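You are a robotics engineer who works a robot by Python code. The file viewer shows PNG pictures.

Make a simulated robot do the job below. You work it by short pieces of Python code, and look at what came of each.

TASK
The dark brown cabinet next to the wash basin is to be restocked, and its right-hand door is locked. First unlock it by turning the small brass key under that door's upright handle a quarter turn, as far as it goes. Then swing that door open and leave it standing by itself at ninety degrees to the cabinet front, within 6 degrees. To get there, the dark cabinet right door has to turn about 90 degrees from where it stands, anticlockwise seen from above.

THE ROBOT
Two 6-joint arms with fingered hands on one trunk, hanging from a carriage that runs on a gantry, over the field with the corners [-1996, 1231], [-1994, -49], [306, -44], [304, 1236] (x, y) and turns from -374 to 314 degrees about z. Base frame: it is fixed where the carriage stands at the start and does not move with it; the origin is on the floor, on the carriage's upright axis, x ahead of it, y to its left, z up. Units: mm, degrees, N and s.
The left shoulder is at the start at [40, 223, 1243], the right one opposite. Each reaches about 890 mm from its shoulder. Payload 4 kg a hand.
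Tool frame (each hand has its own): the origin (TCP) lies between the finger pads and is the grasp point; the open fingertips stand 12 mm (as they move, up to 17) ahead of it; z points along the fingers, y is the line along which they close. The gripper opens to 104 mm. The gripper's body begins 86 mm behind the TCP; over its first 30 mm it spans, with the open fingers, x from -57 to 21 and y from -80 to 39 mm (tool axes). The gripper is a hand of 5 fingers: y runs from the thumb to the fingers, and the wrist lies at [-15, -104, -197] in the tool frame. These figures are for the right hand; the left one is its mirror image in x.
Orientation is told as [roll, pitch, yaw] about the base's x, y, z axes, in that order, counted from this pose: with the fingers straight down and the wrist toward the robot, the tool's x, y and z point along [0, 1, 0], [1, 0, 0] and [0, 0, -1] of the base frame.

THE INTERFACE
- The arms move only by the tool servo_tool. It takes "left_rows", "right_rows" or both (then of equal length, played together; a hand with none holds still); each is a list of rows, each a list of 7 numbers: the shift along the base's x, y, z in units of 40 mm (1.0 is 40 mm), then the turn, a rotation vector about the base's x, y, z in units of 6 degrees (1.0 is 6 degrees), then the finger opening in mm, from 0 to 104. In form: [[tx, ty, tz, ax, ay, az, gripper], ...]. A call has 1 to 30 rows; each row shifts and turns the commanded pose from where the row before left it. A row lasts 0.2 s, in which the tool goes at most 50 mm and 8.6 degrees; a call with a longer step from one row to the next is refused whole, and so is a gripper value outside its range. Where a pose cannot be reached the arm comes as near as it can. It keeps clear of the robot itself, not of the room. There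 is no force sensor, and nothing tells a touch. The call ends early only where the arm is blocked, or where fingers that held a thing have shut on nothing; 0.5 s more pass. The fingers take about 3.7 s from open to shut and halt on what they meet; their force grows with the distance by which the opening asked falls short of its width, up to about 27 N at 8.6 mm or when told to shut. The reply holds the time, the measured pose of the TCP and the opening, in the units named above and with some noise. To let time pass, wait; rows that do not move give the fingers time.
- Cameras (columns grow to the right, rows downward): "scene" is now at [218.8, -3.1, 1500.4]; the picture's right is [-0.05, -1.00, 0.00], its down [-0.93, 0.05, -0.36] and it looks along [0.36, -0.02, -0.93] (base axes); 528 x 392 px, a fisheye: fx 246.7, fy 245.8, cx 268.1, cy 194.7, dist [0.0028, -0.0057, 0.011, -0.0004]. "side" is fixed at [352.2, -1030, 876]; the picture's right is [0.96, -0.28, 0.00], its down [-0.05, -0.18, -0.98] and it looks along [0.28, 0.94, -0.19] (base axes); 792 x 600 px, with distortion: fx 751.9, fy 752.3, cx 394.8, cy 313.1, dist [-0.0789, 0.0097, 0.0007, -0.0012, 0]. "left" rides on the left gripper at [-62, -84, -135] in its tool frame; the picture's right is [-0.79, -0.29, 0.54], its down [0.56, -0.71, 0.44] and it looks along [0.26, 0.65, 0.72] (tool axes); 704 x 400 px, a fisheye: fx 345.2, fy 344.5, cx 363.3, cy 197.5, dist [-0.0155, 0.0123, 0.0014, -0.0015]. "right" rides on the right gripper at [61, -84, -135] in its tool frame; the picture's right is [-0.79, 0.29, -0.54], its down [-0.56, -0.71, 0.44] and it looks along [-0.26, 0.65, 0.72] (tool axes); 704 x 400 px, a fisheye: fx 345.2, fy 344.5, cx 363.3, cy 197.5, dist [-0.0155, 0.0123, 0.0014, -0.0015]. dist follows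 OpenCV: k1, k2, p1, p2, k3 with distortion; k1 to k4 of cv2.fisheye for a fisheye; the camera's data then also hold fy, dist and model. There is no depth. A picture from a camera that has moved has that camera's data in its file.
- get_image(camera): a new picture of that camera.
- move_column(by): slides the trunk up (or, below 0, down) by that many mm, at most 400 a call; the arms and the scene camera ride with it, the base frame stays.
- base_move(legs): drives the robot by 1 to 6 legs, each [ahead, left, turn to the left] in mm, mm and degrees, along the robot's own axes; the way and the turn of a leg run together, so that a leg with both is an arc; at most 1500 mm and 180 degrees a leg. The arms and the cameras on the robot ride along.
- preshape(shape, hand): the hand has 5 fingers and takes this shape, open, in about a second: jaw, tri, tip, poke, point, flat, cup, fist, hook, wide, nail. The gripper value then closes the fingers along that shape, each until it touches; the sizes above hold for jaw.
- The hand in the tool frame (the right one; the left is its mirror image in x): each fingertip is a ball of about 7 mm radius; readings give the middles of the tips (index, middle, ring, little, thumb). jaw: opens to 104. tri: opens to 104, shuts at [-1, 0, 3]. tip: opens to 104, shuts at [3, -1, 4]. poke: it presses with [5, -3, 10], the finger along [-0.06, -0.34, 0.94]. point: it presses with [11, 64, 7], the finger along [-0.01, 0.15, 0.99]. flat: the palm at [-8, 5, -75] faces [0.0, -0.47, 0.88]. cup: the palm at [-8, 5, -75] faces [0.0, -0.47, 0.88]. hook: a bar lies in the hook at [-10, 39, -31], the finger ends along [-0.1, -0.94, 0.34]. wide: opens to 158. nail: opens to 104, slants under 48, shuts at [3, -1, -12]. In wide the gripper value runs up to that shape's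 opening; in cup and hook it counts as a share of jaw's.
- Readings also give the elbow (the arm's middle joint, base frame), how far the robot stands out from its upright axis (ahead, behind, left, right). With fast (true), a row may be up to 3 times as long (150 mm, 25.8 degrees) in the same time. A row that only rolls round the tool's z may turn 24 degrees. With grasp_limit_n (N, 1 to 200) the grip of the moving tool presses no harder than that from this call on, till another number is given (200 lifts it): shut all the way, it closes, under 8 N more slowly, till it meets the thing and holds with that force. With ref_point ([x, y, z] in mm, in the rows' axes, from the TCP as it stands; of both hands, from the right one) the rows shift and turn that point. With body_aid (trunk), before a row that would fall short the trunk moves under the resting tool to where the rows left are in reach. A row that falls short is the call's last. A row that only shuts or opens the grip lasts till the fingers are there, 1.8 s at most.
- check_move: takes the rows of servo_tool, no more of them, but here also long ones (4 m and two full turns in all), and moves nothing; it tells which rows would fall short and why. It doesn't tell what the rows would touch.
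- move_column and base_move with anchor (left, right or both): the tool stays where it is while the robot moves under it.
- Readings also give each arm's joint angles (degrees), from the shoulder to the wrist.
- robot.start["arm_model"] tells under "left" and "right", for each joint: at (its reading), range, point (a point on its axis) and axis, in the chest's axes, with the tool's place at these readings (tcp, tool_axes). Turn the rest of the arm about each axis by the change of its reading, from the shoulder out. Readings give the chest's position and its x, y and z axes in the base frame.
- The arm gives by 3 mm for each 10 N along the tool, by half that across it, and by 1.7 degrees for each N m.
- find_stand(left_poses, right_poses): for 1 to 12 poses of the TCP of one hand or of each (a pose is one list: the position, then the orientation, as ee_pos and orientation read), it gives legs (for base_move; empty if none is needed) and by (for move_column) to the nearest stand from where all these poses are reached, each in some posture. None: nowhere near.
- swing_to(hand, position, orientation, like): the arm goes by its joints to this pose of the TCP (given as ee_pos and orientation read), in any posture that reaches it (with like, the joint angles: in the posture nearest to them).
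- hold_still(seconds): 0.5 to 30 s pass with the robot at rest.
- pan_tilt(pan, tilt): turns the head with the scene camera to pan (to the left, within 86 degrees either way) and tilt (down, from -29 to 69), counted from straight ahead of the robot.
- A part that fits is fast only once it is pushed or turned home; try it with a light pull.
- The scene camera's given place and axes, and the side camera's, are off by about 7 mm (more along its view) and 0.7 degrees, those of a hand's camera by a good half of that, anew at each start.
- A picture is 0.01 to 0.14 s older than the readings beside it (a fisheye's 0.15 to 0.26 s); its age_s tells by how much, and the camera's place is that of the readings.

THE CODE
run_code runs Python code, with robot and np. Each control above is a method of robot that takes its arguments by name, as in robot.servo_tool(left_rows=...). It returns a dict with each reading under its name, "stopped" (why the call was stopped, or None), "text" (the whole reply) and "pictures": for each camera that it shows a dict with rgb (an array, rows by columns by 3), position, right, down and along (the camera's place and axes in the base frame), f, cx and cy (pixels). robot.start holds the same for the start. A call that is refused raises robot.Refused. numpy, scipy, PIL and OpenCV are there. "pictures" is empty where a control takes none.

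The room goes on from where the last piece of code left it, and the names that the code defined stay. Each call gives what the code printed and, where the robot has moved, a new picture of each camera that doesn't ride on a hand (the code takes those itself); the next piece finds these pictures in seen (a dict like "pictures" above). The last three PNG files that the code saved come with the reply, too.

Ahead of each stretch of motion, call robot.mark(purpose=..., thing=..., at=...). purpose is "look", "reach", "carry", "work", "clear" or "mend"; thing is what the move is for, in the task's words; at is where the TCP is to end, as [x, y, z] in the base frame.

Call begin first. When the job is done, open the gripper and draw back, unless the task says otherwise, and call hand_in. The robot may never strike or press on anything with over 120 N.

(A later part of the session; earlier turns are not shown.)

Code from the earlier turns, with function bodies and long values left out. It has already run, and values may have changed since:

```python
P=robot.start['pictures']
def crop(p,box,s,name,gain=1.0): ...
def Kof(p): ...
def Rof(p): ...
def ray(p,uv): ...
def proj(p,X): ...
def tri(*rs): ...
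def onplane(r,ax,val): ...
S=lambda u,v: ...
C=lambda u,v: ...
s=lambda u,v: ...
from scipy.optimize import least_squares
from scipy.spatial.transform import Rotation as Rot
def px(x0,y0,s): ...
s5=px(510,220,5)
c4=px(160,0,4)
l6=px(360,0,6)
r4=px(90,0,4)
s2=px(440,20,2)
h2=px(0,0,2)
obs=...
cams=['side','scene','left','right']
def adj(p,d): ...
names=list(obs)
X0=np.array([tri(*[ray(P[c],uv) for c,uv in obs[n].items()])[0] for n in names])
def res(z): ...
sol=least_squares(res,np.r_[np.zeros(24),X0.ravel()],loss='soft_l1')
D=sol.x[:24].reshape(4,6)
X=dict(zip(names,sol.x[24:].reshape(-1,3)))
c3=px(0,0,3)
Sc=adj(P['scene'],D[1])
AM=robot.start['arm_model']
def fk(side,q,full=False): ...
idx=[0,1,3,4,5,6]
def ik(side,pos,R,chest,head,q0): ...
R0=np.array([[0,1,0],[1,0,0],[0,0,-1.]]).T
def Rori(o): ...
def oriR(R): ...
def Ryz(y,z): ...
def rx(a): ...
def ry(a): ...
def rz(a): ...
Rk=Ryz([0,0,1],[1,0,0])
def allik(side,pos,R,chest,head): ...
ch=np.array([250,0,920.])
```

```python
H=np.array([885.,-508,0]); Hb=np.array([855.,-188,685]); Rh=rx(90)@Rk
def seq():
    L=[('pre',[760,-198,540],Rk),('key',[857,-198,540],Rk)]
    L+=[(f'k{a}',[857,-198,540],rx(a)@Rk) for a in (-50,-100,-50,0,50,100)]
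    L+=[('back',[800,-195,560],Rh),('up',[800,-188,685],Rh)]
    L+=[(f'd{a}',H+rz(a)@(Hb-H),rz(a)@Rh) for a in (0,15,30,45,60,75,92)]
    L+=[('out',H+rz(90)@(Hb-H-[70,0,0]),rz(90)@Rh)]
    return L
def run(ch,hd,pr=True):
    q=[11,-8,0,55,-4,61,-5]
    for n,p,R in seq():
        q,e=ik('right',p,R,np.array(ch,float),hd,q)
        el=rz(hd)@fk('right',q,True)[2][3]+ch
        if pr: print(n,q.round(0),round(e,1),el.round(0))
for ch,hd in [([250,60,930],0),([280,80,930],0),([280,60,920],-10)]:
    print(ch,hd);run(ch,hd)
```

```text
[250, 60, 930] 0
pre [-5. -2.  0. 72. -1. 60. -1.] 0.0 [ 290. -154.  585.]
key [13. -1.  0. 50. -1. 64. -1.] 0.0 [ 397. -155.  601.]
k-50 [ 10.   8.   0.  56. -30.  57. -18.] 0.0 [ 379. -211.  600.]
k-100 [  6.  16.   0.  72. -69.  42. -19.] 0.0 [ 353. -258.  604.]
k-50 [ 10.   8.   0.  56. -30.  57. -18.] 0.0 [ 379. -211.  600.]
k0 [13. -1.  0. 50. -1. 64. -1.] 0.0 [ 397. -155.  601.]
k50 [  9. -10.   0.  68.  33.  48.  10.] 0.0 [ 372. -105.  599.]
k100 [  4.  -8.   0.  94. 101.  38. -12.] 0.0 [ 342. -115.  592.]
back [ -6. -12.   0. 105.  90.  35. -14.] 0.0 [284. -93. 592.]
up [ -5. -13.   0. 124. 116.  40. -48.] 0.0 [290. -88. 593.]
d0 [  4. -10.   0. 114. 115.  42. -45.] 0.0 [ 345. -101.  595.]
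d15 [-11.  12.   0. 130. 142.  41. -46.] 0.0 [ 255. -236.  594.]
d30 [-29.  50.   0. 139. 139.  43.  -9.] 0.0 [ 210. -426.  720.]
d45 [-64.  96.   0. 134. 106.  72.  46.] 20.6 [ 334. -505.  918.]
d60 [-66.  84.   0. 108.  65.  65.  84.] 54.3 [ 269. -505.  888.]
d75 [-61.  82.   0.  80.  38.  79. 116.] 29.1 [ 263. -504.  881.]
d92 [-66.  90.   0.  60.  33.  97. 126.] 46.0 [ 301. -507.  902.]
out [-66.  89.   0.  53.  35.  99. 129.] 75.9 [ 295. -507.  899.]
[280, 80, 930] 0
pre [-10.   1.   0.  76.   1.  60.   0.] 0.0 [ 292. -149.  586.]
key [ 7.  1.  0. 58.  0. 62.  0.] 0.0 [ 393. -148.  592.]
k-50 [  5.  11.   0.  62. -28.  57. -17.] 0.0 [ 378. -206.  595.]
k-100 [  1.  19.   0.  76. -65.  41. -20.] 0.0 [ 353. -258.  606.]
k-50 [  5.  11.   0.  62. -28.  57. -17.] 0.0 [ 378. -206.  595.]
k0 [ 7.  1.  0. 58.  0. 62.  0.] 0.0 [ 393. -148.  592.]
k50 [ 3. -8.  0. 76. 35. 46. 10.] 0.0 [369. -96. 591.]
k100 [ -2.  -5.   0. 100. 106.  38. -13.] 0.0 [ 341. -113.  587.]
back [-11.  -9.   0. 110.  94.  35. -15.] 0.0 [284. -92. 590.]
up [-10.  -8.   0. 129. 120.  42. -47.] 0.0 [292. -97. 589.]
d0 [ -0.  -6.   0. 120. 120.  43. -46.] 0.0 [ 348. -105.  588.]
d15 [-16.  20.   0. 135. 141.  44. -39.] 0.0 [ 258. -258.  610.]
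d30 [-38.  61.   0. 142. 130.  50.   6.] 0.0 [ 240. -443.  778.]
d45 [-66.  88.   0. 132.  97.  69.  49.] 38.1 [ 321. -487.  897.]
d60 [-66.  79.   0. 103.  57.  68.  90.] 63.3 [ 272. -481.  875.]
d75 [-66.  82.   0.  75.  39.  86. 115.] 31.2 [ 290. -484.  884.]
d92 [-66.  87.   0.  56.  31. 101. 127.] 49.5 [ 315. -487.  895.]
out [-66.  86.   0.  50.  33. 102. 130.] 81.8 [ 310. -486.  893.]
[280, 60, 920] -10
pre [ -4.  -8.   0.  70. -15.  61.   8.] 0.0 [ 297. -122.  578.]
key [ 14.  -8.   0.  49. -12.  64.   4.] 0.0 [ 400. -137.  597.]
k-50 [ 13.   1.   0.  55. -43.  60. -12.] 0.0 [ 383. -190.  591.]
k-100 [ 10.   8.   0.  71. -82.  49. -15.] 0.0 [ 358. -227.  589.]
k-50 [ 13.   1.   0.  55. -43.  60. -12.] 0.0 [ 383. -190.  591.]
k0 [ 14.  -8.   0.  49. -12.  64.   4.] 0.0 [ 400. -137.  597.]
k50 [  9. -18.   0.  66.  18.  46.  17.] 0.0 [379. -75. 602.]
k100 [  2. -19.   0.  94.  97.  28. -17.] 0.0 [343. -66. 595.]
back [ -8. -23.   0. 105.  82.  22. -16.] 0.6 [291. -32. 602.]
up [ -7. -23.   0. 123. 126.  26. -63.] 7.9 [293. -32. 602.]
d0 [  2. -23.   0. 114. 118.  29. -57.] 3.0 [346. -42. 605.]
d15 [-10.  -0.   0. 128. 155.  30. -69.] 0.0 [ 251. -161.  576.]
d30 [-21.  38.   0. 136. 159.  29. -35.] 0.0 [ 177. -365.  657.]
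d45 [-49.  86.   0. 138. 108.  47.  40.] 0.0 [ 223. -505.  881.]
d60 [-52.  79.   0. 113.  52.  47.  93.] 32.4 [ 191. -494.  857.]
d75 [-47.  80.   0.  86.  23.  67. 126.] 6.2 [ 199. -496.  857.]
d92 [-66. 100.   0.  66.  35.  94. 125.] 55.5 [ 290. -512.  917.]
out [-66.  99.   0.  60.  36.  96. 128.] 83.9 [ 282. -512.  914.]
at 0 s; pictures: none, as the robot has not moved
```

```python
def run2(ch,hd,dz,k=1.0,zh=685):
    q=[11,-8,0,55,-4,61,-5]; ch=np.array(ch,float); Hb_=np.array([855,-188,zh])
    L=seq()[:8]+[('up',[800,-188,zh],Rh)]+[(f'd{a}',H+rz(a)@(Hb_-H),rz(a*k)@Rh) for a in (0,15,30,45,60,75,92)]
    L+=[('out',H+rz(90)@(Hb_-H)-rz(90*k)@[70,0,0],rz(90*k)@Rh)]
    for n,p,R in L:
        if n=='up': ch=ch+[0,0,dz]
        q,e=ik('right',p,R,ch,hd,q)
        pts=fk('right',q,True)[2]
        print(n,q.round(0),round(e,1),(rz(hd)@pts[3]+ch).round(0),(rz(hd)@pts[5]+ch).round(0))
for a in [([250,20,930],0,145),([250,20,930],0,250),([220,0,900],0,300)]:
    print(a);run2(*a)
```

```text
([250, 20, 930], 0, 145)
pre [-5. -6.  0. 72. -5. 60. -2.] 0.0 [ 290. -165.  587.] [ 563. -213.  435.]
key [13. -5.  0. 51. -2. 63. -4.] 0.0 [ 394. -171.  602.] [ 660. -213.  435.]
k-50 [  9.   4.   0.  58. -33.  55. -19.] 0.0 [ 374. -225.  596.] [ 660. -288.  484.]
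k-100 [  5.  11.   0.  74. -75.  40. -17.] 0.0 [ 351. -271.  597.] [ 660. -298.  573.]
k-50 [  9.   4.   0.  58. -33.  55. -19.] 0.0 [ 374. -225.  596.] [ 660. -288.  484.]
k0 [13. -5.  0. 51. -2. 63. -4.] 0.0 [ 394. -171.  602.] [ 660. -213.  435.]
k50 [  9. -14.   0.  66.  30.  51.   9.] 0.0 [ 375. -119.  606.] [ 660. -128.  461.]
k100 [  4. -15.   0.  92.  93.  38. -10.] 0.0 [ 343. -116.  600.] [660. -92. 543.]
up [ -5. -20.   0.  97.  72.  34.  -3.] 0.0 [291. -83. 751.] [603. -83. 670.]
d0 [  5. -17.   0.  87.  75.  38.  -3.] 0.0 [ 346. -100.  750.] [658. -83. 670.]
d15 [-13.  -7.   0. 108.  96.  20. -14.] 0.0 [ 240. -162.  736.] [ 556. -157.  670.]
d30 [-26.  13.   0. 117. 102.  13.  -1.] 0.0 [ 168. -281.  761.] [ 476. -254.  670.]
d45 [-34.  21.   0. 106.  13.  19.  96.] 0.0 [ 134. -327.  793.] [ 424. -369.  670.]
d60 [-38.  40.   0.  91.   6.  43. 116.] 0.0 [ 151. -424.  849.] [ 404. -493.  670.]
d75 [-26.  46.   0.  60. -11.  74. 135.] 0.0 [ 215. -452.  847.] [ 416. -618.  670.]
d92 [ 14.  48.   0.   3. -48. 115. 134.] 40.9 [ 375. -460.  860.] [ 450. -718.  701.]
out [ 12.  51.   0.   3. -44. 113. 136.] 76.8 [ 365. -472.  872.] [ 427. -741.  725.]
([250, 20, 930], 0, 250)
pre [-5. -6.  0. 72. -5. 60. -2.] 0.0 [ 290. -165.  587.] [ 563. -213.  435.]
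key [13. -5.  0. 51. -2. 63. -4.] 0.0 [ 394. -171.  602.] [ 660. -213.  435.]
k-50 [  9.   4.   0.  58. -33.  55. -19.] 0.0 [ 374. -225.  596.] [ 660. -288.  484.]
k-100 [  5.  11.   0.  74. -75.  40. -17.] 0.0 [ 351. -271.  597.] [ 660. -298.  573.]
k-50 [  9.   4.   0.  58. -33.  55. -19.] 0.0 [ 374. -225.  596.] [ 660. -288.  484.]
k0 [13. -5.  0. 51. -2. 63. -4.] 0.0 [ 394. -171.  602.] [ 660. -213.  435.]
k50 [  9. -14.   0.  66.  30.  51.   9.] 0.0 [ 375. -119.  606.] [ 660. -128.  461.]
k100 [  4. -15.   0.  92.  93.  38. -10.] 0.0 [ 343. -116.  600.] [660. -92. 543.]
up [  3. -17.   0.  67.  54.  47.  26.] 0.0 [ 339. -104.  853.] [603. -84. 670.]
d0 [ 15. -15.   0.  52.  55.  51.  29.] 0.0 [ 405. -115.  867.] [658. -84. 670.]
d15 [ -6. -11.   0.  78.  45.  30.  37.] 0.0 [ 285. -139.  841.] [ 556. -157.  670.]
d30 [-18.  -1.   0.  83.  15.  26.  75.] 0.0 [ 215. -196.  843.] [ 476. -254.  670.]
d45 [-23.  14.   0.  76.  -4.  38. 106.] 0.0 [ 186. -284.  861.] [ 424. -369.  670.]
d60 [-20.  27.   0.  58. -14.  61. 122.] 0.0 [ 212. -358.  881.] [ 404. -493.  670.]
d75 [  7.  34.   0.   4. -35. 101. 124.] 10.7 [ 356. -396.  901.] [ 412. -611.  680.]
d92 [ 11.  43.   0.   2. -48. 108. 126.] 95.2 [ 366. -439.  939.] [ 430. -680.  752.]
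out [  9.  46.   0.   3. -44. 105. 129.] 127.7 [ 356. -451.  949.] [ 411. -705.  775.]
([220, 0, 900], 0, 300)
pre [-2. -9.  0. 75. -7. 55. -3.] 0.0 [ 276. -168.  559.] [ 563. -213.  435.]
key [16. -8.  0. 53. -3. 58. -5.] 0.0 [ 380. -178.  579.] [ 660. -213.  435.]
k-50 [ 12.   2.   0.  60. -36.  51. -17.] 0.0 [ 364. -233.  571.] [ 660. -288.  484.]
k-100 [ 10.  10.   0.  74. -83.  39. -10.] 0.0 [ 350. -281.  572.] [ 660. -298.  573.]
k-50 [ 12.   2.   0.  60. -36.  51. -17.] 0.0 [ 364. -233.  571.] [ 660. -288.  484.]
k0 [16. -8.  0. 53. -3. 58. -5.] 0.0 [ 380. -178.  579.] [ 660. -213.  435.]
k50 [ 13. -16.   0.  67.  32.  48.   4.] 0.0 [ 365. -127.  585.] [ 660. -128.  461.]
k100 [  9. -17.   0.  90.  95.  39. -15.] 0.0 [ 341. -123.  579.] [660. -92. 543.]
up [ 14. -17.   0.  47.  51.  55.  34.] 0.0 [ 371. -123.  888.] [603. -84. 670.]
d0 [ 32. -15.   0.  20.  52.  62.  42.] 9.7 [ 461. -133.  934.] [652. -87. 680.]
d15 [  2. -12.   0.  64.  40.  35.  43.] 0.0 [ 301. -151.  865.] [ 556. -157.  670.]
d30 [-11.  -4.   0.  73.  13.  29.  75.] 0.0 [ 224. -202.  857.] [ 476. -254.  670.]
d45 [-17.  10.   0.  68.  -8.  40. 106.] 0.0 [ 192. -284.  867.] [ 424. -369.  670.]
d60 [-13.  23.   0.  50. -18.  62. 122.] 0.0 [ 218. -357.  885.] [ 404. -493.  670.]
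d75 [ 10.  31.   0.   4. -37.  97. 123.] 18.5 [ 340. -403.  916.] [ 409. -606.  688.]
d92 [ 13.  41.   0.   2. -50. 104. 126.] 100.2 [ 349. -448.  953.] [ 425. -679.  758.]
out [ 12.  44.   0.   2. -46. 102. 128.] 130.7 [ 340. -461.  963.] [ 406. -705.  780.]
at 0 s; pictures: none, as the robot has not moved
```

```python
run2([250,20,930],0,110,0.75)
def campose(side,pos,R):
    p0=P[side]; R_=Rori(robot.start[side+'_orientation']); t=np.array(robot.start[side+'_ee_pos'])
    q=dict(p0); q['position']=pos+R@R_.T@(p0['position']-t); q['right'],q['down'],q['along']=(R@R_.T@Rof(p0)).T; return q
ql0=np.array(robot.start['left_joint angles']); ch=np.array([250,20,930.])
def f(z):
    q=np.zeros(7);q[idx]=z; p,R,pts=fk('left',q,True); p=p+ch; pts=pts+ch
    c=campose('left',p,R); uv=proj(c,X['keyR'])[0]
    return np.r_[(z-ql0[idx])/40,max(0,p[0]-660)/5,max(0,200-p[1])/5,max(0,200-pts[5][1])/5,max(0,170-c['position'][1])/5,max(0,190-pts[3][0])/5,max(0,430-uv[0])/20,max(0,uv[0]-620)/20,max(0,50-uv[1])/20]
rg=np.array(AM['left']['range'])[idx]
for st in ([-10,10,100,150,50,-160],[-10,10,100,100,10,-160],[-10,30,110,150,10,-120]):
    s_=least_squares(f,st,bounds=(rg[:,0]+6,rg[:,1]-6)); q=np.zeros(7);q[idx]=s_.x
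    p,R,pts=fk('left',q,True); c=campose('left',p+ch,R)
    print(q.round(0),round(s_.cost,2),(p+ch).round(0),oriR(R).round(0),(pts[[3,5]]+ch).round(0).tolist(),c['position'].round(0),proj(c,X['keyR']).round(0))
```

```text
pre [-5. -6.  0. 72. -5. 60. -2.] 0.0 [ 290. -165.  587.] [ 563. -213.  435.]
key [13. -5.  0. 51. -2. 63. -4.] 0.0 [ 394. -171.  602.] [ 660. -213.  435.]
k-50 [  9.   4.   0.  58. -33.  55. -19.] 0.0 [ 374. -225.  596.] [ 660. -288.  484.]
k-100 [  5.  11.   0.  74. -75.  40. -17.] 0.0 [ 351. -271.  597.] [ 660. -298.  573.]
k-50 [  9.   4.   0.  58. -33.  55. -19.] 0.0 [ 374. -225.  596.] [ 660. -288.  484.]
k0 [13. -5.  0. 51. -2. 63. -4.] 0.0 [ 394. -171.  602.] [ 660. -213.  435.]
k50 [  9. -14.   0.  66.  30.  51.   9.] 0.0 [ 375. -119.  606.] [ 660. -128.  461.]
k100 [  4. -15.   0.  92.  93.  38. -10.] 0.0 [ 343. -116.  600.] [660. -92. 543.]
up [ -6. -21.   0. 105.  81.  32. -14.] 0.0 [284. -77. 718.] [603. -83. 670.]
d0 [  3. -18.   0.  95.  83.  36. -14.] 0.0 [339. -96. 715.] [658. -83. 670.]
d15 [-14.  -9.   0. 114. 105.  24. -25.] 0.0 [ 239. -152.  702.] [ 559. -143.  670.]
d30 [-27.  12.   0. 124. 116.  22. -17.] 0.0 [ 163. -272.  726.] [ 477. -225.  670.]
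d45 [-40.  33.   0. 126.  96.  23.  21.] 0.0 [ 127. -389.  799.] [ 415. -326.  670.]
d60 [-51.  50.   0. 116.  62.  35.  67.] 0.0 [ 135. -466.  878.] [ 380. -440.  670.]
d75 [-53.  58.   0.  94.  37.  51. 101.] 0.0 [ 166. -496.  906.] [ 372. -560.  670.]
d92 [-21.  52.   0.  46.  -5.  82. 138.] 0.0 [ 241. -474.  832.] [ 398. -696.  670.]
out [  2.  50.   0.   7. -21. 105. 139.] 3.0 [ 328. -468.  822.] [ 365. -742.  672.]
[   4.    4.    0.   72.  158.   63. -153.] 0.47 [660. 283. 247.] [18. 14. 27.] [[346.0, 266.0, 590.0], [633.0, 218.0, 459.0]] [657. 170. 376.] [[428.  49.]]
[ -23.   13.    0.   91.  158.  -24. -127.] 4.17 [660. 200. 402.] [-31. -47.  10.] [[190.0, 323.0, 609.0], [453.0, 278.0, 436.0]] [494. 187. 442.] [[621.  46.]]
[ -23.   13.    0.   91.  158.  -24. -127.] 4.17 [660. 200. 402.] [-31. -47.  10.] [[190.0, 323.0, 609.0], [453.0, 278.0, 436.0]] [494. 187. 442.] [[621.  46.]]
at 0 s; pictures: none, as the robot has not moved
```

```python
ch=np.array([290,20,950.])
for q in ([2,4,0,76,156,62,-150],[0,4,0,82,156,62,-150],[-4,4,0,86,156,58,-148]):
    p,R,pts=fk('left',q,True); c=campose('left',p+ch,R)
    print(q,(p+ch).round(0),oriR(R).round(0),(pts[[3,5]]+ch).round(0).tolist(),c['position'].round(0),proj(c,X['keyR']).round(0))
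qr0=np.array(robot.start['right_joint angles'])
qpre,e=ik('right',[780,-198,540],Rk,ch,0,[-5,-6,0,72,-5,60,-2]);print(qpre,e)
for t in np.linspace(0,1,11):
    p,R=fk('right',qr0+t*(qpre-qr0));print(round(t,1),(p+ch).round(0),(p+ch+R@[0,74,11]).round(0))
run2(ch,0,110,0.75)
print(oriR(Rk))
```

```text
[2, 4, 0, 76, 156, 62, -150] [702. 289. 277.] [17. 10. 28.] [[372.0, 267.0, 608.0], [663.0, 219.0, 486.0]] [694. 174. 403.] [[430.  88.]]
[0, 4, 0, 82, 156, 62, -150] [713. 287. 299.] [15.  7. 27.] [[360.0, 267.0, 607.0], [658.0, 217.0, 505.0]] [695. 171. 424.] [[530. -50.]]
[-4, 4, 0, 86, 156, 58, -148] [705. 281. 302.] [12.  3. 27.] [[336.0, 267.0, 605.0], [634.0, 215.0, 504.0]] [676. 168. 427.] [[ 607. -171.]]
[-6.49774077 -6.23399902  0.         68.89773357 -4.74742567 64.50455047 -2.49662703] 3.8982739348107404e-13
0.0 [ 694. -418.  540.] [ 768. -418.  529.]
0.1 [ 725. -417.  533.] [ 799. -416.  535.]
0.2 [ 749. -415.  528.] [ 823. -414.  543.]
0.3 [ 768. -410.  524.] [ 838. -409.  551.]
0.4 [ 782. -400.  520.] [ 846. -400.  558.]
0.5 [ 791. -384.  517.] [ 848. -384.  565.]
0.6 [ 796. -361.  515.] [ 845. -361.  571.]
0.7 [ 797. -331.  516.] [ 838. -330.  578.]
0.8 [ 795. -292.  519.] [ 826. -291.  587.]
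0.9 [ 789. -248.  527.] [ 811. -247.  599.]
1.0 [ 780. -198.  540.] [ 791. -198.  614.]
pre [-10.  -6.   0.  72.  -5.  65.  -2.] 0.0 [ 302. -165.  608.] [ 563. -213.  435.]
key [ 7. -5.  0. 54. -3. 66. -4.] 0.0 [ 402. -170.  614.] [ 660. -213.  435.]
k-50 [  3.   4.   0.  62. -32.  57. -21.] 0.0 [ 379. -225.  609.] [ 660. -288.  484.]
k-100 [ -1.  11.   0.  78. -71.  39. -22.] 0.0 [ 353. -271.  612.] [ 660. -298.  573.]
k-50 [  3.   4.   0.  62. -32.  57. -21.] 0.0 [ 379. -225.  609.] [ 660. -288.  484.]
k0 [ 7. -5.  0. 54. -3. 66. -4.] 0.0 [ 402. -170.  614.] [ 660. -213.  435.]
k50 [  4. -15.   0.  68.  27.  53.  12.] 0.0 [ 383. -116.  620.] [ 660. -128.  461.]
k100 [ -2. -16.   0.  95.  88.  36.  -5.] 0.0 [ 347. -108.  618.] [660. -92. 543.]
up [-13. -23.   0. 107.  73.  30.  -6.] 3.1 [290. -69. 744.] [603. -87. 670.]
d0 [ -3. -20.   0.  98.  77.  34.  -8.] 0.0 [342. -86. 735.] [658. -83. 670.]
d15 [-20. -11.   0. 116.  93.  21. -14.] 0.0 [ 243. -136.  732.] [ 559. -143.  670.]
d30 [-33.   7.   0. 124.  98.  19.  -3.] 0.0 [ 167. -246.  758.] [ 477. -225.  670.]
d45 [-45.  25.   0. 124.  71.  22.  39.] 0.0 [ 131. -349.  818.] [ 415. -326.  670.]
d60 [-54.  44.   0. 112.  48.  38.  76.] 0.0 [ 145. -440.  889.] [ 380. -440.  670.]
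d75 [-54.  54.   0.  90.  30.  56. 103.] 0.0 [ 183. -480.  915.] [ 372. -560.  670.]
d92 [-24.  50.   0.  42.  -4.  87. 135.] 0.0 [ 269. -467.  846.] [ 398. -696.  670.]
out [ -4.  49.   0.   8. -17. 107. 137.] 9.6 [ 343. -464.  834.] [ 364. -736.  677.]
solution.py:74: UserWarning: Gimbal lock detected. Setting third angle to zero since it is not possible to uniquely determine all angles.
[  0. -90.   0.]
at 0 s; pictures: none, as the robot has not moved
```

```python
def show(r,side='right'):
    print('stopped',r['stopped'],'clock',r['clock'])
    for k in [side+'_ee_pos',side+'_orientation',side+'_width',side+'_fingertips',side+'_joint angles',side+'_elbow','robot x, y, heading','chest position']:
        if k in r: print(' ',k,np.array(r[k]).tolist())
ch0=np.array(robot.start['chest position'])
qL=[0,5,0,76,154,58,-148]; pL,RL=fk('left',qL)
print(proj(campose('left',pL+[280,30,945],RL),X['keyR']),pL+[280,30,945])
robot.mark(purpose='clear',thing='left hand, out of the way of the dark cabinet',at=(pL+ch0).round(0).tolist())
r=robot.swing_to(hand='left',position=(pL+ch0).tolist(),orientation=oriR(RL).tolist(),like=qL); show(r,'left')
if not r['stopped']:
    robot.mark(purpose='reach',thing='small brass key',at=[765,-198,540])
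    r=robot.preshape(shape='tri',hand='right')
    tgt=np.array([765,-198,540.])-[280,30,945]+np.array(r['chest position'])
    r=robot.swing_to(hand='right',position=tgt.tolist(),orientation=[0,-90,0],like=[-7,-5,0,70,-4,64,-2]); show(r)
    print(r['text'])
```

```text
[[442.11221691  39.07130147]] [684.74119235 315.25862473 262.761577  ]
stopped None clock 1.6
  left_ee_pos [405.7, 285.9, 562.9]
  left_orientation [17.3, 7.1, 27.4]
  left_width 103.7
  left_fingertips [[-10.6, 58.2, 3.0], [10.5, 58.9, 3.6], [31.1, 59.2, -0.3], [55.4, 55.1, -17.7], [0.0, -58.1, 2.0]]
  left_joint angles [-0.5, 5.1, 0.0, 76.7, 154.4, 57.8, -148.1]
  left_elbow [66.6, 255.6, 898.9]
  robot x, y, heading [-0.9, 1.1, -0.0]
  chest position [-0.2, -0.6, 1244.3]
Traceback (most recent call last):
  File "code10", line 15, in <module>
    r=robot.swing_to(hand='right',position=tgt.tolist(),orientation=[0,-90,0],like=[-7,-5,0,70,-4,64,-2]); show(r)
Refused: it found no way there; nothing moved
at 3 s; pictures: scene, side
```

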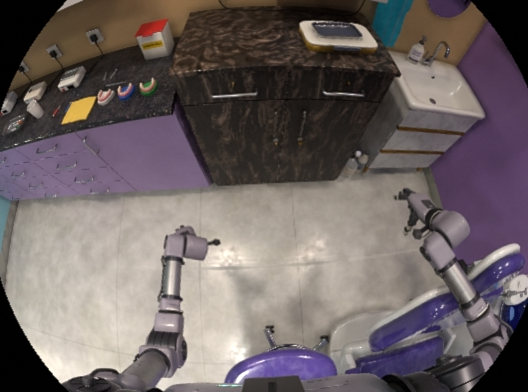

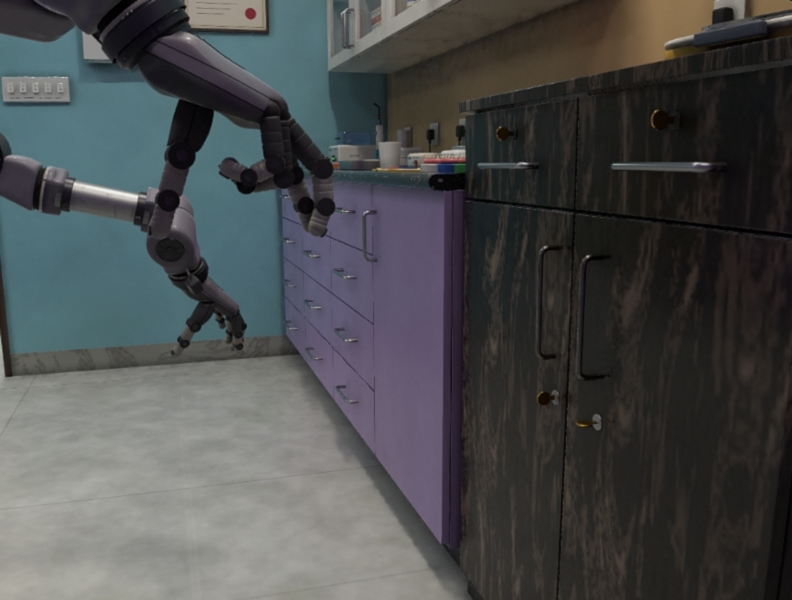

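```python
print(r['text'])
def cur(r,side='right'): return np.array(r[side+'_ee_pos'],float),Rori(r[side+'_orientation'])
def rows_from(p,R,poses):
    out=[]
    for p2,R2,g in poses:
        out.append([*((np.array(p2)-p)/40),*(np.degrees(Rot.from_matrix(R2@R.T).as_rotvec())/6),g]); p,R=np.array(p2),R2
    return [[float(x) for x in a] for a in out]
p,R=cur(r); chn=np.array(r['chest position'])
qpre,e=ik('right',tgt,Rk,chn,0,[-5,-6,0,72,-5,60,-2]);print(qpre,tgt)
c=robot.check_move(right_rows=rows_from(p,R,[(tgt,Rk,40)]));print(c)
ps=[(fk('right',qr0+t*(qpre-qr0))[0]+chn,fk('right',qr0+t*(qpre-qr0))[1],40) for t in np.linspace(0,1,21)[1:]]
c=robot.check_move(right_rows=rows_from(p,R,ps));print(c)
```

```text
clock: 2.5
left_ee_pos: [405.4, 286.2, 562.8]
left_orientation: [17.4, 7.2, 27.4]
left_width: 103.7
left_shape: jaw
left_fingertips: [[-10.6, 58.2, 3.0], [10.5, 58.9, 3.6], [31.1, 59.2, -0.3], [55.4, 55.1, -17.7], [0.0, -58.1, 2.0]]
left_joint angles: [-0.4, 5.1, 0.0, 76.7, 154.3, 57.9, -148.2]
left_elbow: [66.6, 255.6, 898.9]
right_ee_pos: [404.2, -436.4, 832.9]
right_orientation: [0.0, 0.0, 0.0]
right_width: 103.8
right_shape: tri
right_fingertips: [[11.0, 57.9, 3.1], [-9.7, 59.5, 4.4], [-26.0, -8.1, -50.0], [-42.5, -9.9, -56.7], [-0.4, -59.7, 2.0]]
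right_joint angles: [-25.8, 58.2, 0.0, 121.3, 30.2, -50.6, 34.9]
right_elbow: [-12.4, -516.9, 1068.8]
trunk travel left (down, up): [-416.0, 384.0]
robot x, y, heading: [-0.9, 1.1, -0.0]
stands out: [480.0, 94.0, 364.0, 596.0]
chest position: [-0.4, -0.5, 1244.3]
chest axes: [[1.0, 0.0, 0.0], [0.0, 1.0, 0.0], [0.0, 0.0, 1.0]]
head pan, tilt: [-3.0, 68.8]
[-7.79039998 -5.17267726  0.         71.30873002 -4.07025214 63.4203463  -1.86559166] [ 484.6 -228.5  839.3]
{'stopped': None, 'text': "right hand would fall short: row 1 (row 1: the arm can't take that pose from this posture; short by 126.0 mm and 51.0 degrees; another posture of the arm reaches the last pose; with body_aid the robot looks for a place from which the rows are in reach)\nright fingertips at the last pose, as now bent (base frame): [[487.0, -218.0, 898.0], [488.0, -239.0, 899.0], [433.0, -255.0, 832.0], [428.0, -271.0, 830.0], [486.0, -229.0, 781.0]]", 'right hand would fall short': "row 1 (row 1: the arm can't take that pose from this posture; short by 126.0 mm and 51.0 degrees; another posture of the arm reaches the last pose; with body_aid the robot looks for a place from which the rows are in reach)", 'right fingertips at the last pose, as now bent (base frame)': [[487.0, -218.0, 898.0], [488.0, -239.0, 899.0], [433.0, -255.0, 832.0], [428.0, -271.0, 830.0], [486.0, -229.0, 781.0]], 'pictures': {}}
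{'stopped': None, 'text': 'every row is in reach\nright fingertips at the last pose, as now bent (base frame): [[488.0, -218.0, 897.0], [489.0, -239.0, 898.0], [434.0, -255.0, 831.0], [429.0, -271.0, 829.0], [487.0, -229.0, 780.0]]', 'every row is in reach': '', 'right fingertips at the last pose, as now bent (base frame)': [[488.0, -218.0, 897.0], [489.0, -239.0, 898.0], [434.0, -255.0, 831.0], [429.0, -271.0, 829.0], [487.0, -229.0, 780.0]], 'pictures': {}}
at 3 s; pictures: scene, side
```

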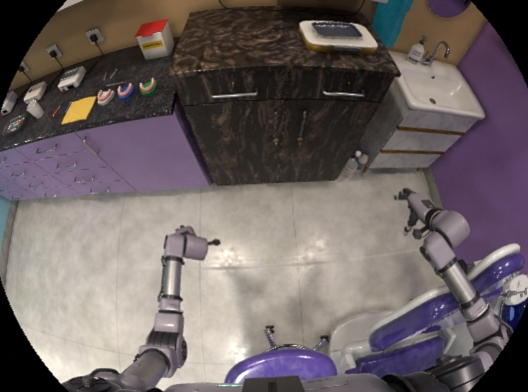

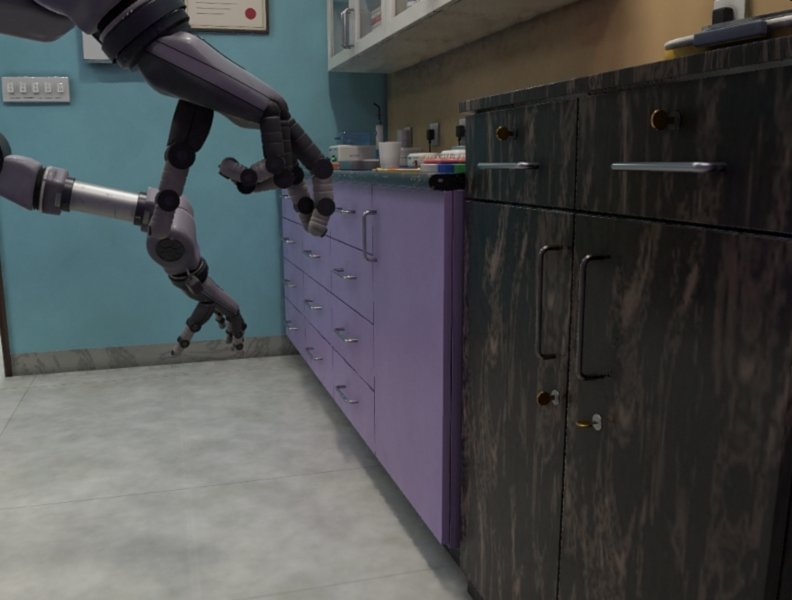

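```python
def ease(n): 
    t=np.arange(1,n+1)/n; return 0.35*t+0.65*(0.5-0.5*np.cos(np.pi*t))
ps=[(fk('right',qr0+t*(qpre-qr0))[0]+chn,fk('right',qr0+t*(qpre-qr0))[1],30) for t in ease(20)]
rows=rows_from(p,R,ps); a=np.array(rows)
print(np.linalg.norm(a[:,:3],axis=1).max()*40,np.linalg.norm(a[:,3:6],axis=1).max()*6)
c=robot.check_move(right_rows=rows);print(c['text'])
if 'every row is in reach' in c['text']:
    robot.mark(purpose='reach',thing='small brass key',at=tgt.round(0).tolist())
    r=robot.servo_tool(right_rows=rows); show(r); print(r['pictures'].keys())
```

```text
21.777238023498224 6.163168411065626
every row is in reach
right fingertips at the last pose, as now bent (base frame): [[487.0, -218.0, 897.0], [488.0, -239.0, 898.0], [433.0, -255.0, 832.0], [428.0, -271.0, 830.0], [486.0, -229.0, 780.0]]
stopped None clock 7.0
  right_ee_pos [485.1, -228.5, 841.0]
  right_orientation [51.0, -90.0, -51.2]
  right_width 31.9
  right_fingertips [[7.1, 22.5, 4.5], [-10.3, 22.0, 4.2], [-26.4, -7.3, -54.6], [-41.4, -9.8, -60.7], [0.3, -22.7, 2.9]]
  right_joint angles [-8.0, -5.3, 0.0, 72.1, -4.0, 62.8, -1.9]
  right_elbow [22.8, -191.3, 898.1]
  robot x, y, heading [-0.9, 1.1, -0.0]
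  chest position [-0.3, -0.4, 1244.3]
dict_keys([])
at 7 s; pictures: scene, side
```

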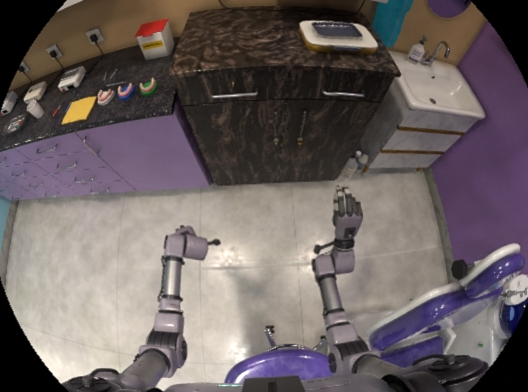

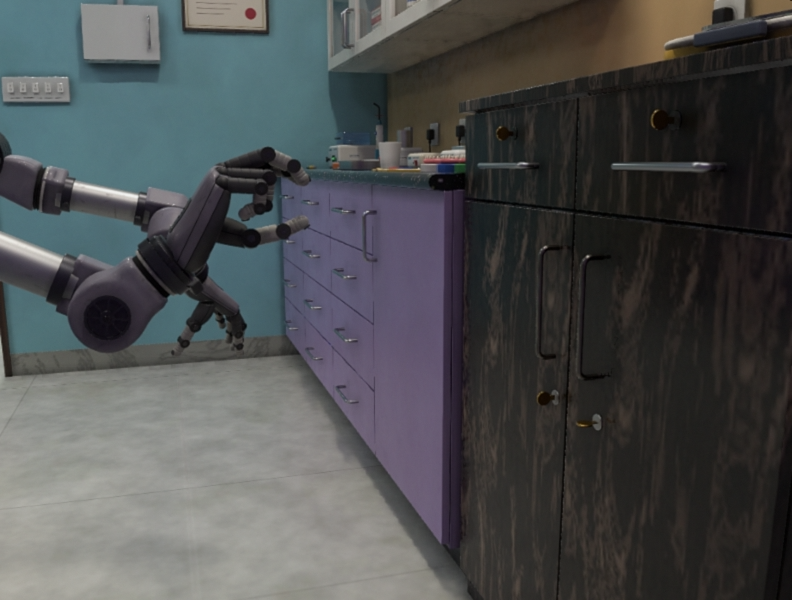

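```python
LOG=[]
def snap(tag,cams=('right','left','side','scene')):
    d={'tag':tag}
    for c in cams:
        g=robot.get_image(camera=c); d[c]=g['pictures'][c]; d['g']=g
    d['r']=r; LOG.append(d); return d
A=snap('far'); print(A['g'].keys())
robot.mark(purpose='reach',thing='small brass key',at=[765,-198,540])
r=robot.base_move(legs=[[280,30,0]]); show(r)
B=snap('driven')
crop(A['scene'],(200,200,528,392),4,'a.png',1.2)
crop(B['scene'],(200,200,528,392),4,'b.png',1.2)
crop(B['right'],(0,0,704,400),2,'c.png',1.4)
```

```text
dict_keys(['stopped', 'text', 'taken', 'pictures'])
stopped None clock 9.3
  right_ee_pos [764.2, -198.0, 840.2]
  right_orientation [61.2, -89.9, -61.0]
  right_width 31.9
  right_fingertips [[7.1, 22.5, 4.5], [-10.3, 22.0, 4.2], [-26.4, -7.3, -54.6], [-41.4, -9.8, -60.7], [0.3, -22.7, 2.9]]
  right_joint angles [-8.0, -5.1, 0.0, 72.1, -4.0, 62.7, -1.7]
  right_elbow [300.7, -163.8, 898.9]
  robot x, y, heading [280.8, 30.3, 0.2]
  chest position [278.7, 29.4, 1243.9]
at 9 s; pictures: scene, side, a.png, b.png, c.png
```

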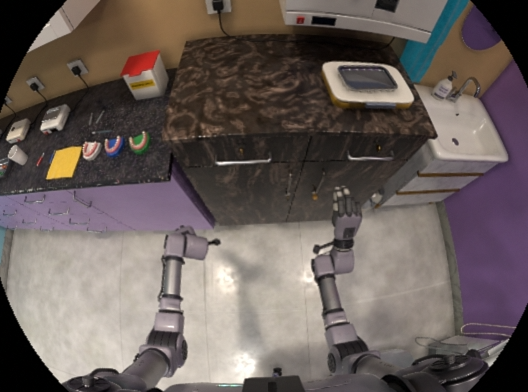

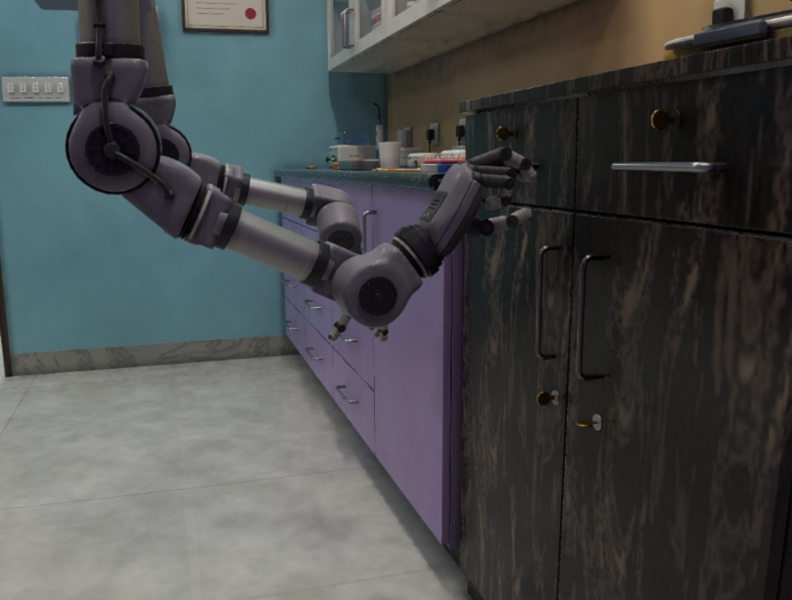

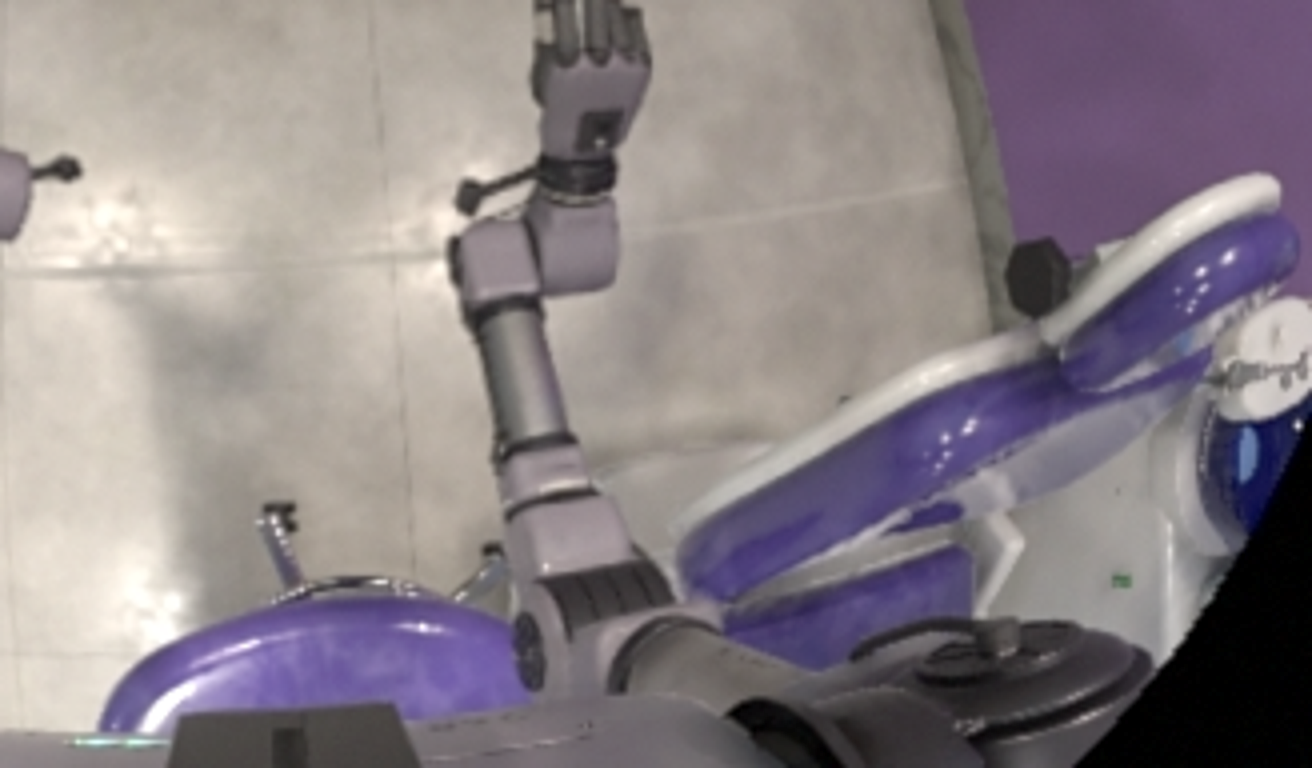

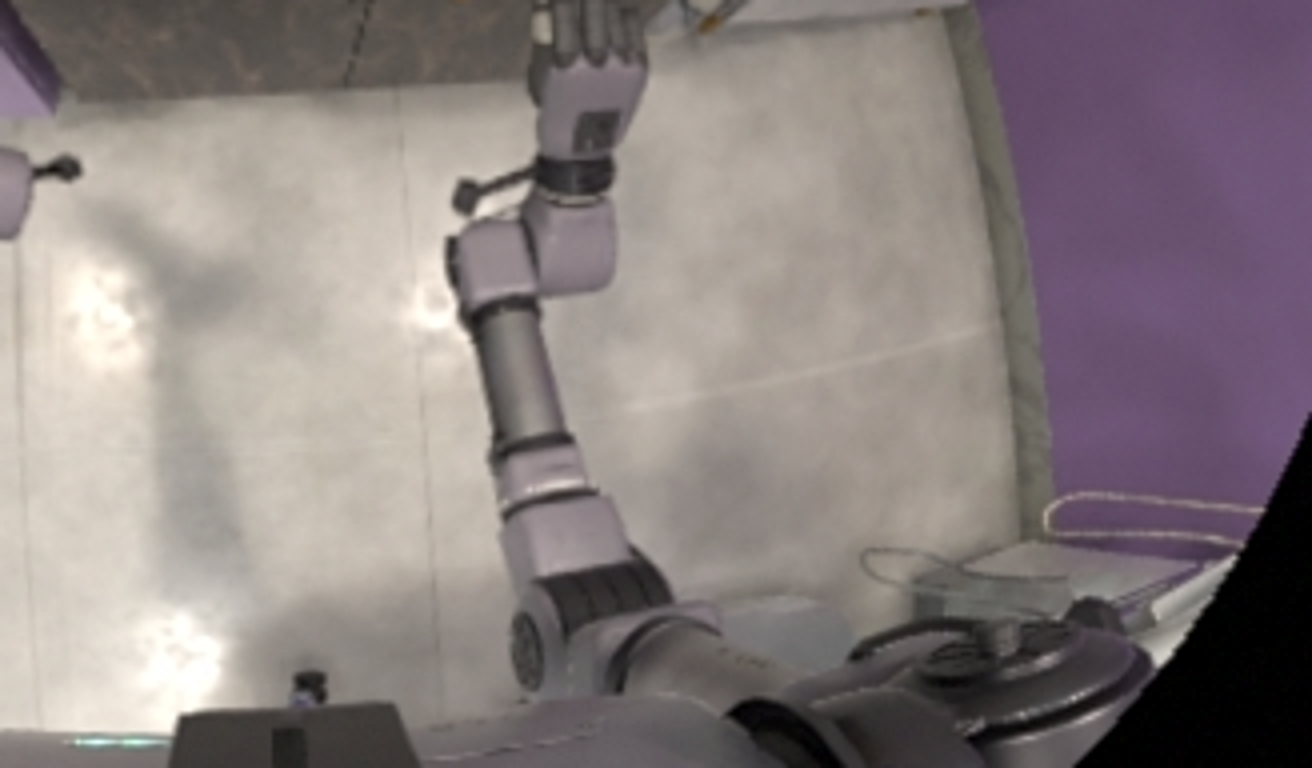

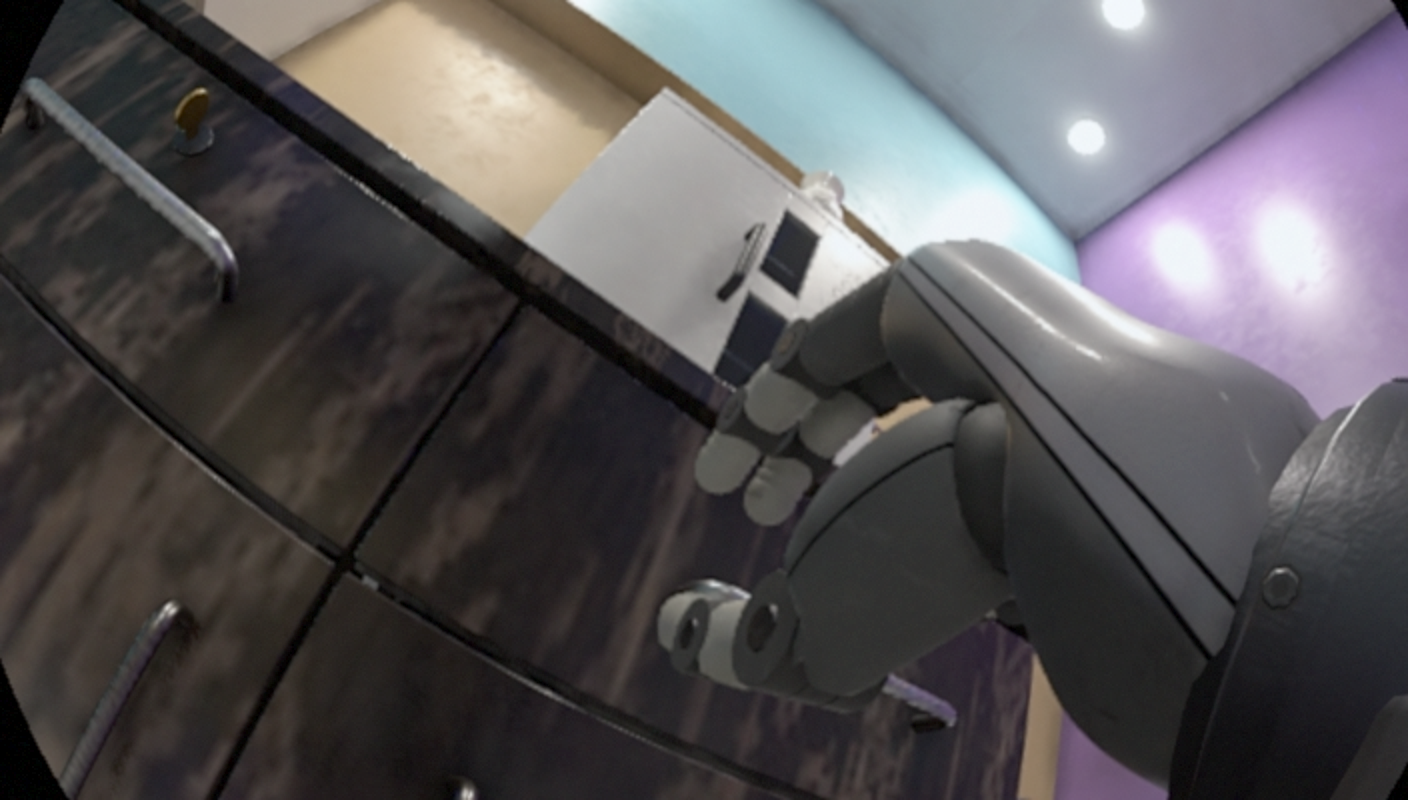

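```python
robot.mark(purpose='reach',thing='small brass key',at=[765,-198,540])
r=robot.move_column(by=-300); show(r)
Cc=snap('pre')
crop(Cc['left'],(0,0,704,400),2,'a.png',1.4)
crop(Cc['side'],(480,330,660,480),6,'b.png',1.5)
crop(Cc['right'],(0,0,704,400),2,'c.png',1.4)
```

```text
stopped None clock 13.6
  right_ee_pos [763.2, -197.9, 540.2]
  right_orientation [44.5, -89.8, -44.2]
  right_width 31.9
  right_fingertips [[7.1, 22.5, 4.5], [-10.3, 22.0, 4.2], [-26.4, -7.3, -54.6], [-41.4, -9.8, -60.7], [0.3, -22.7, 2.9]]
  right_joint angles [-8.1, -5.1, 0.0, 72.3, -4.0, 62.6, -1.7]
  right_elbow [299.5, -162.4, 601.2]
  robot x, y, heading [281.2, 30.3, 0.2]
  chest position [278.9, 30.2, 943.4]
at 14 s; pictures: scene, side, a.png, b.png, c.png
```

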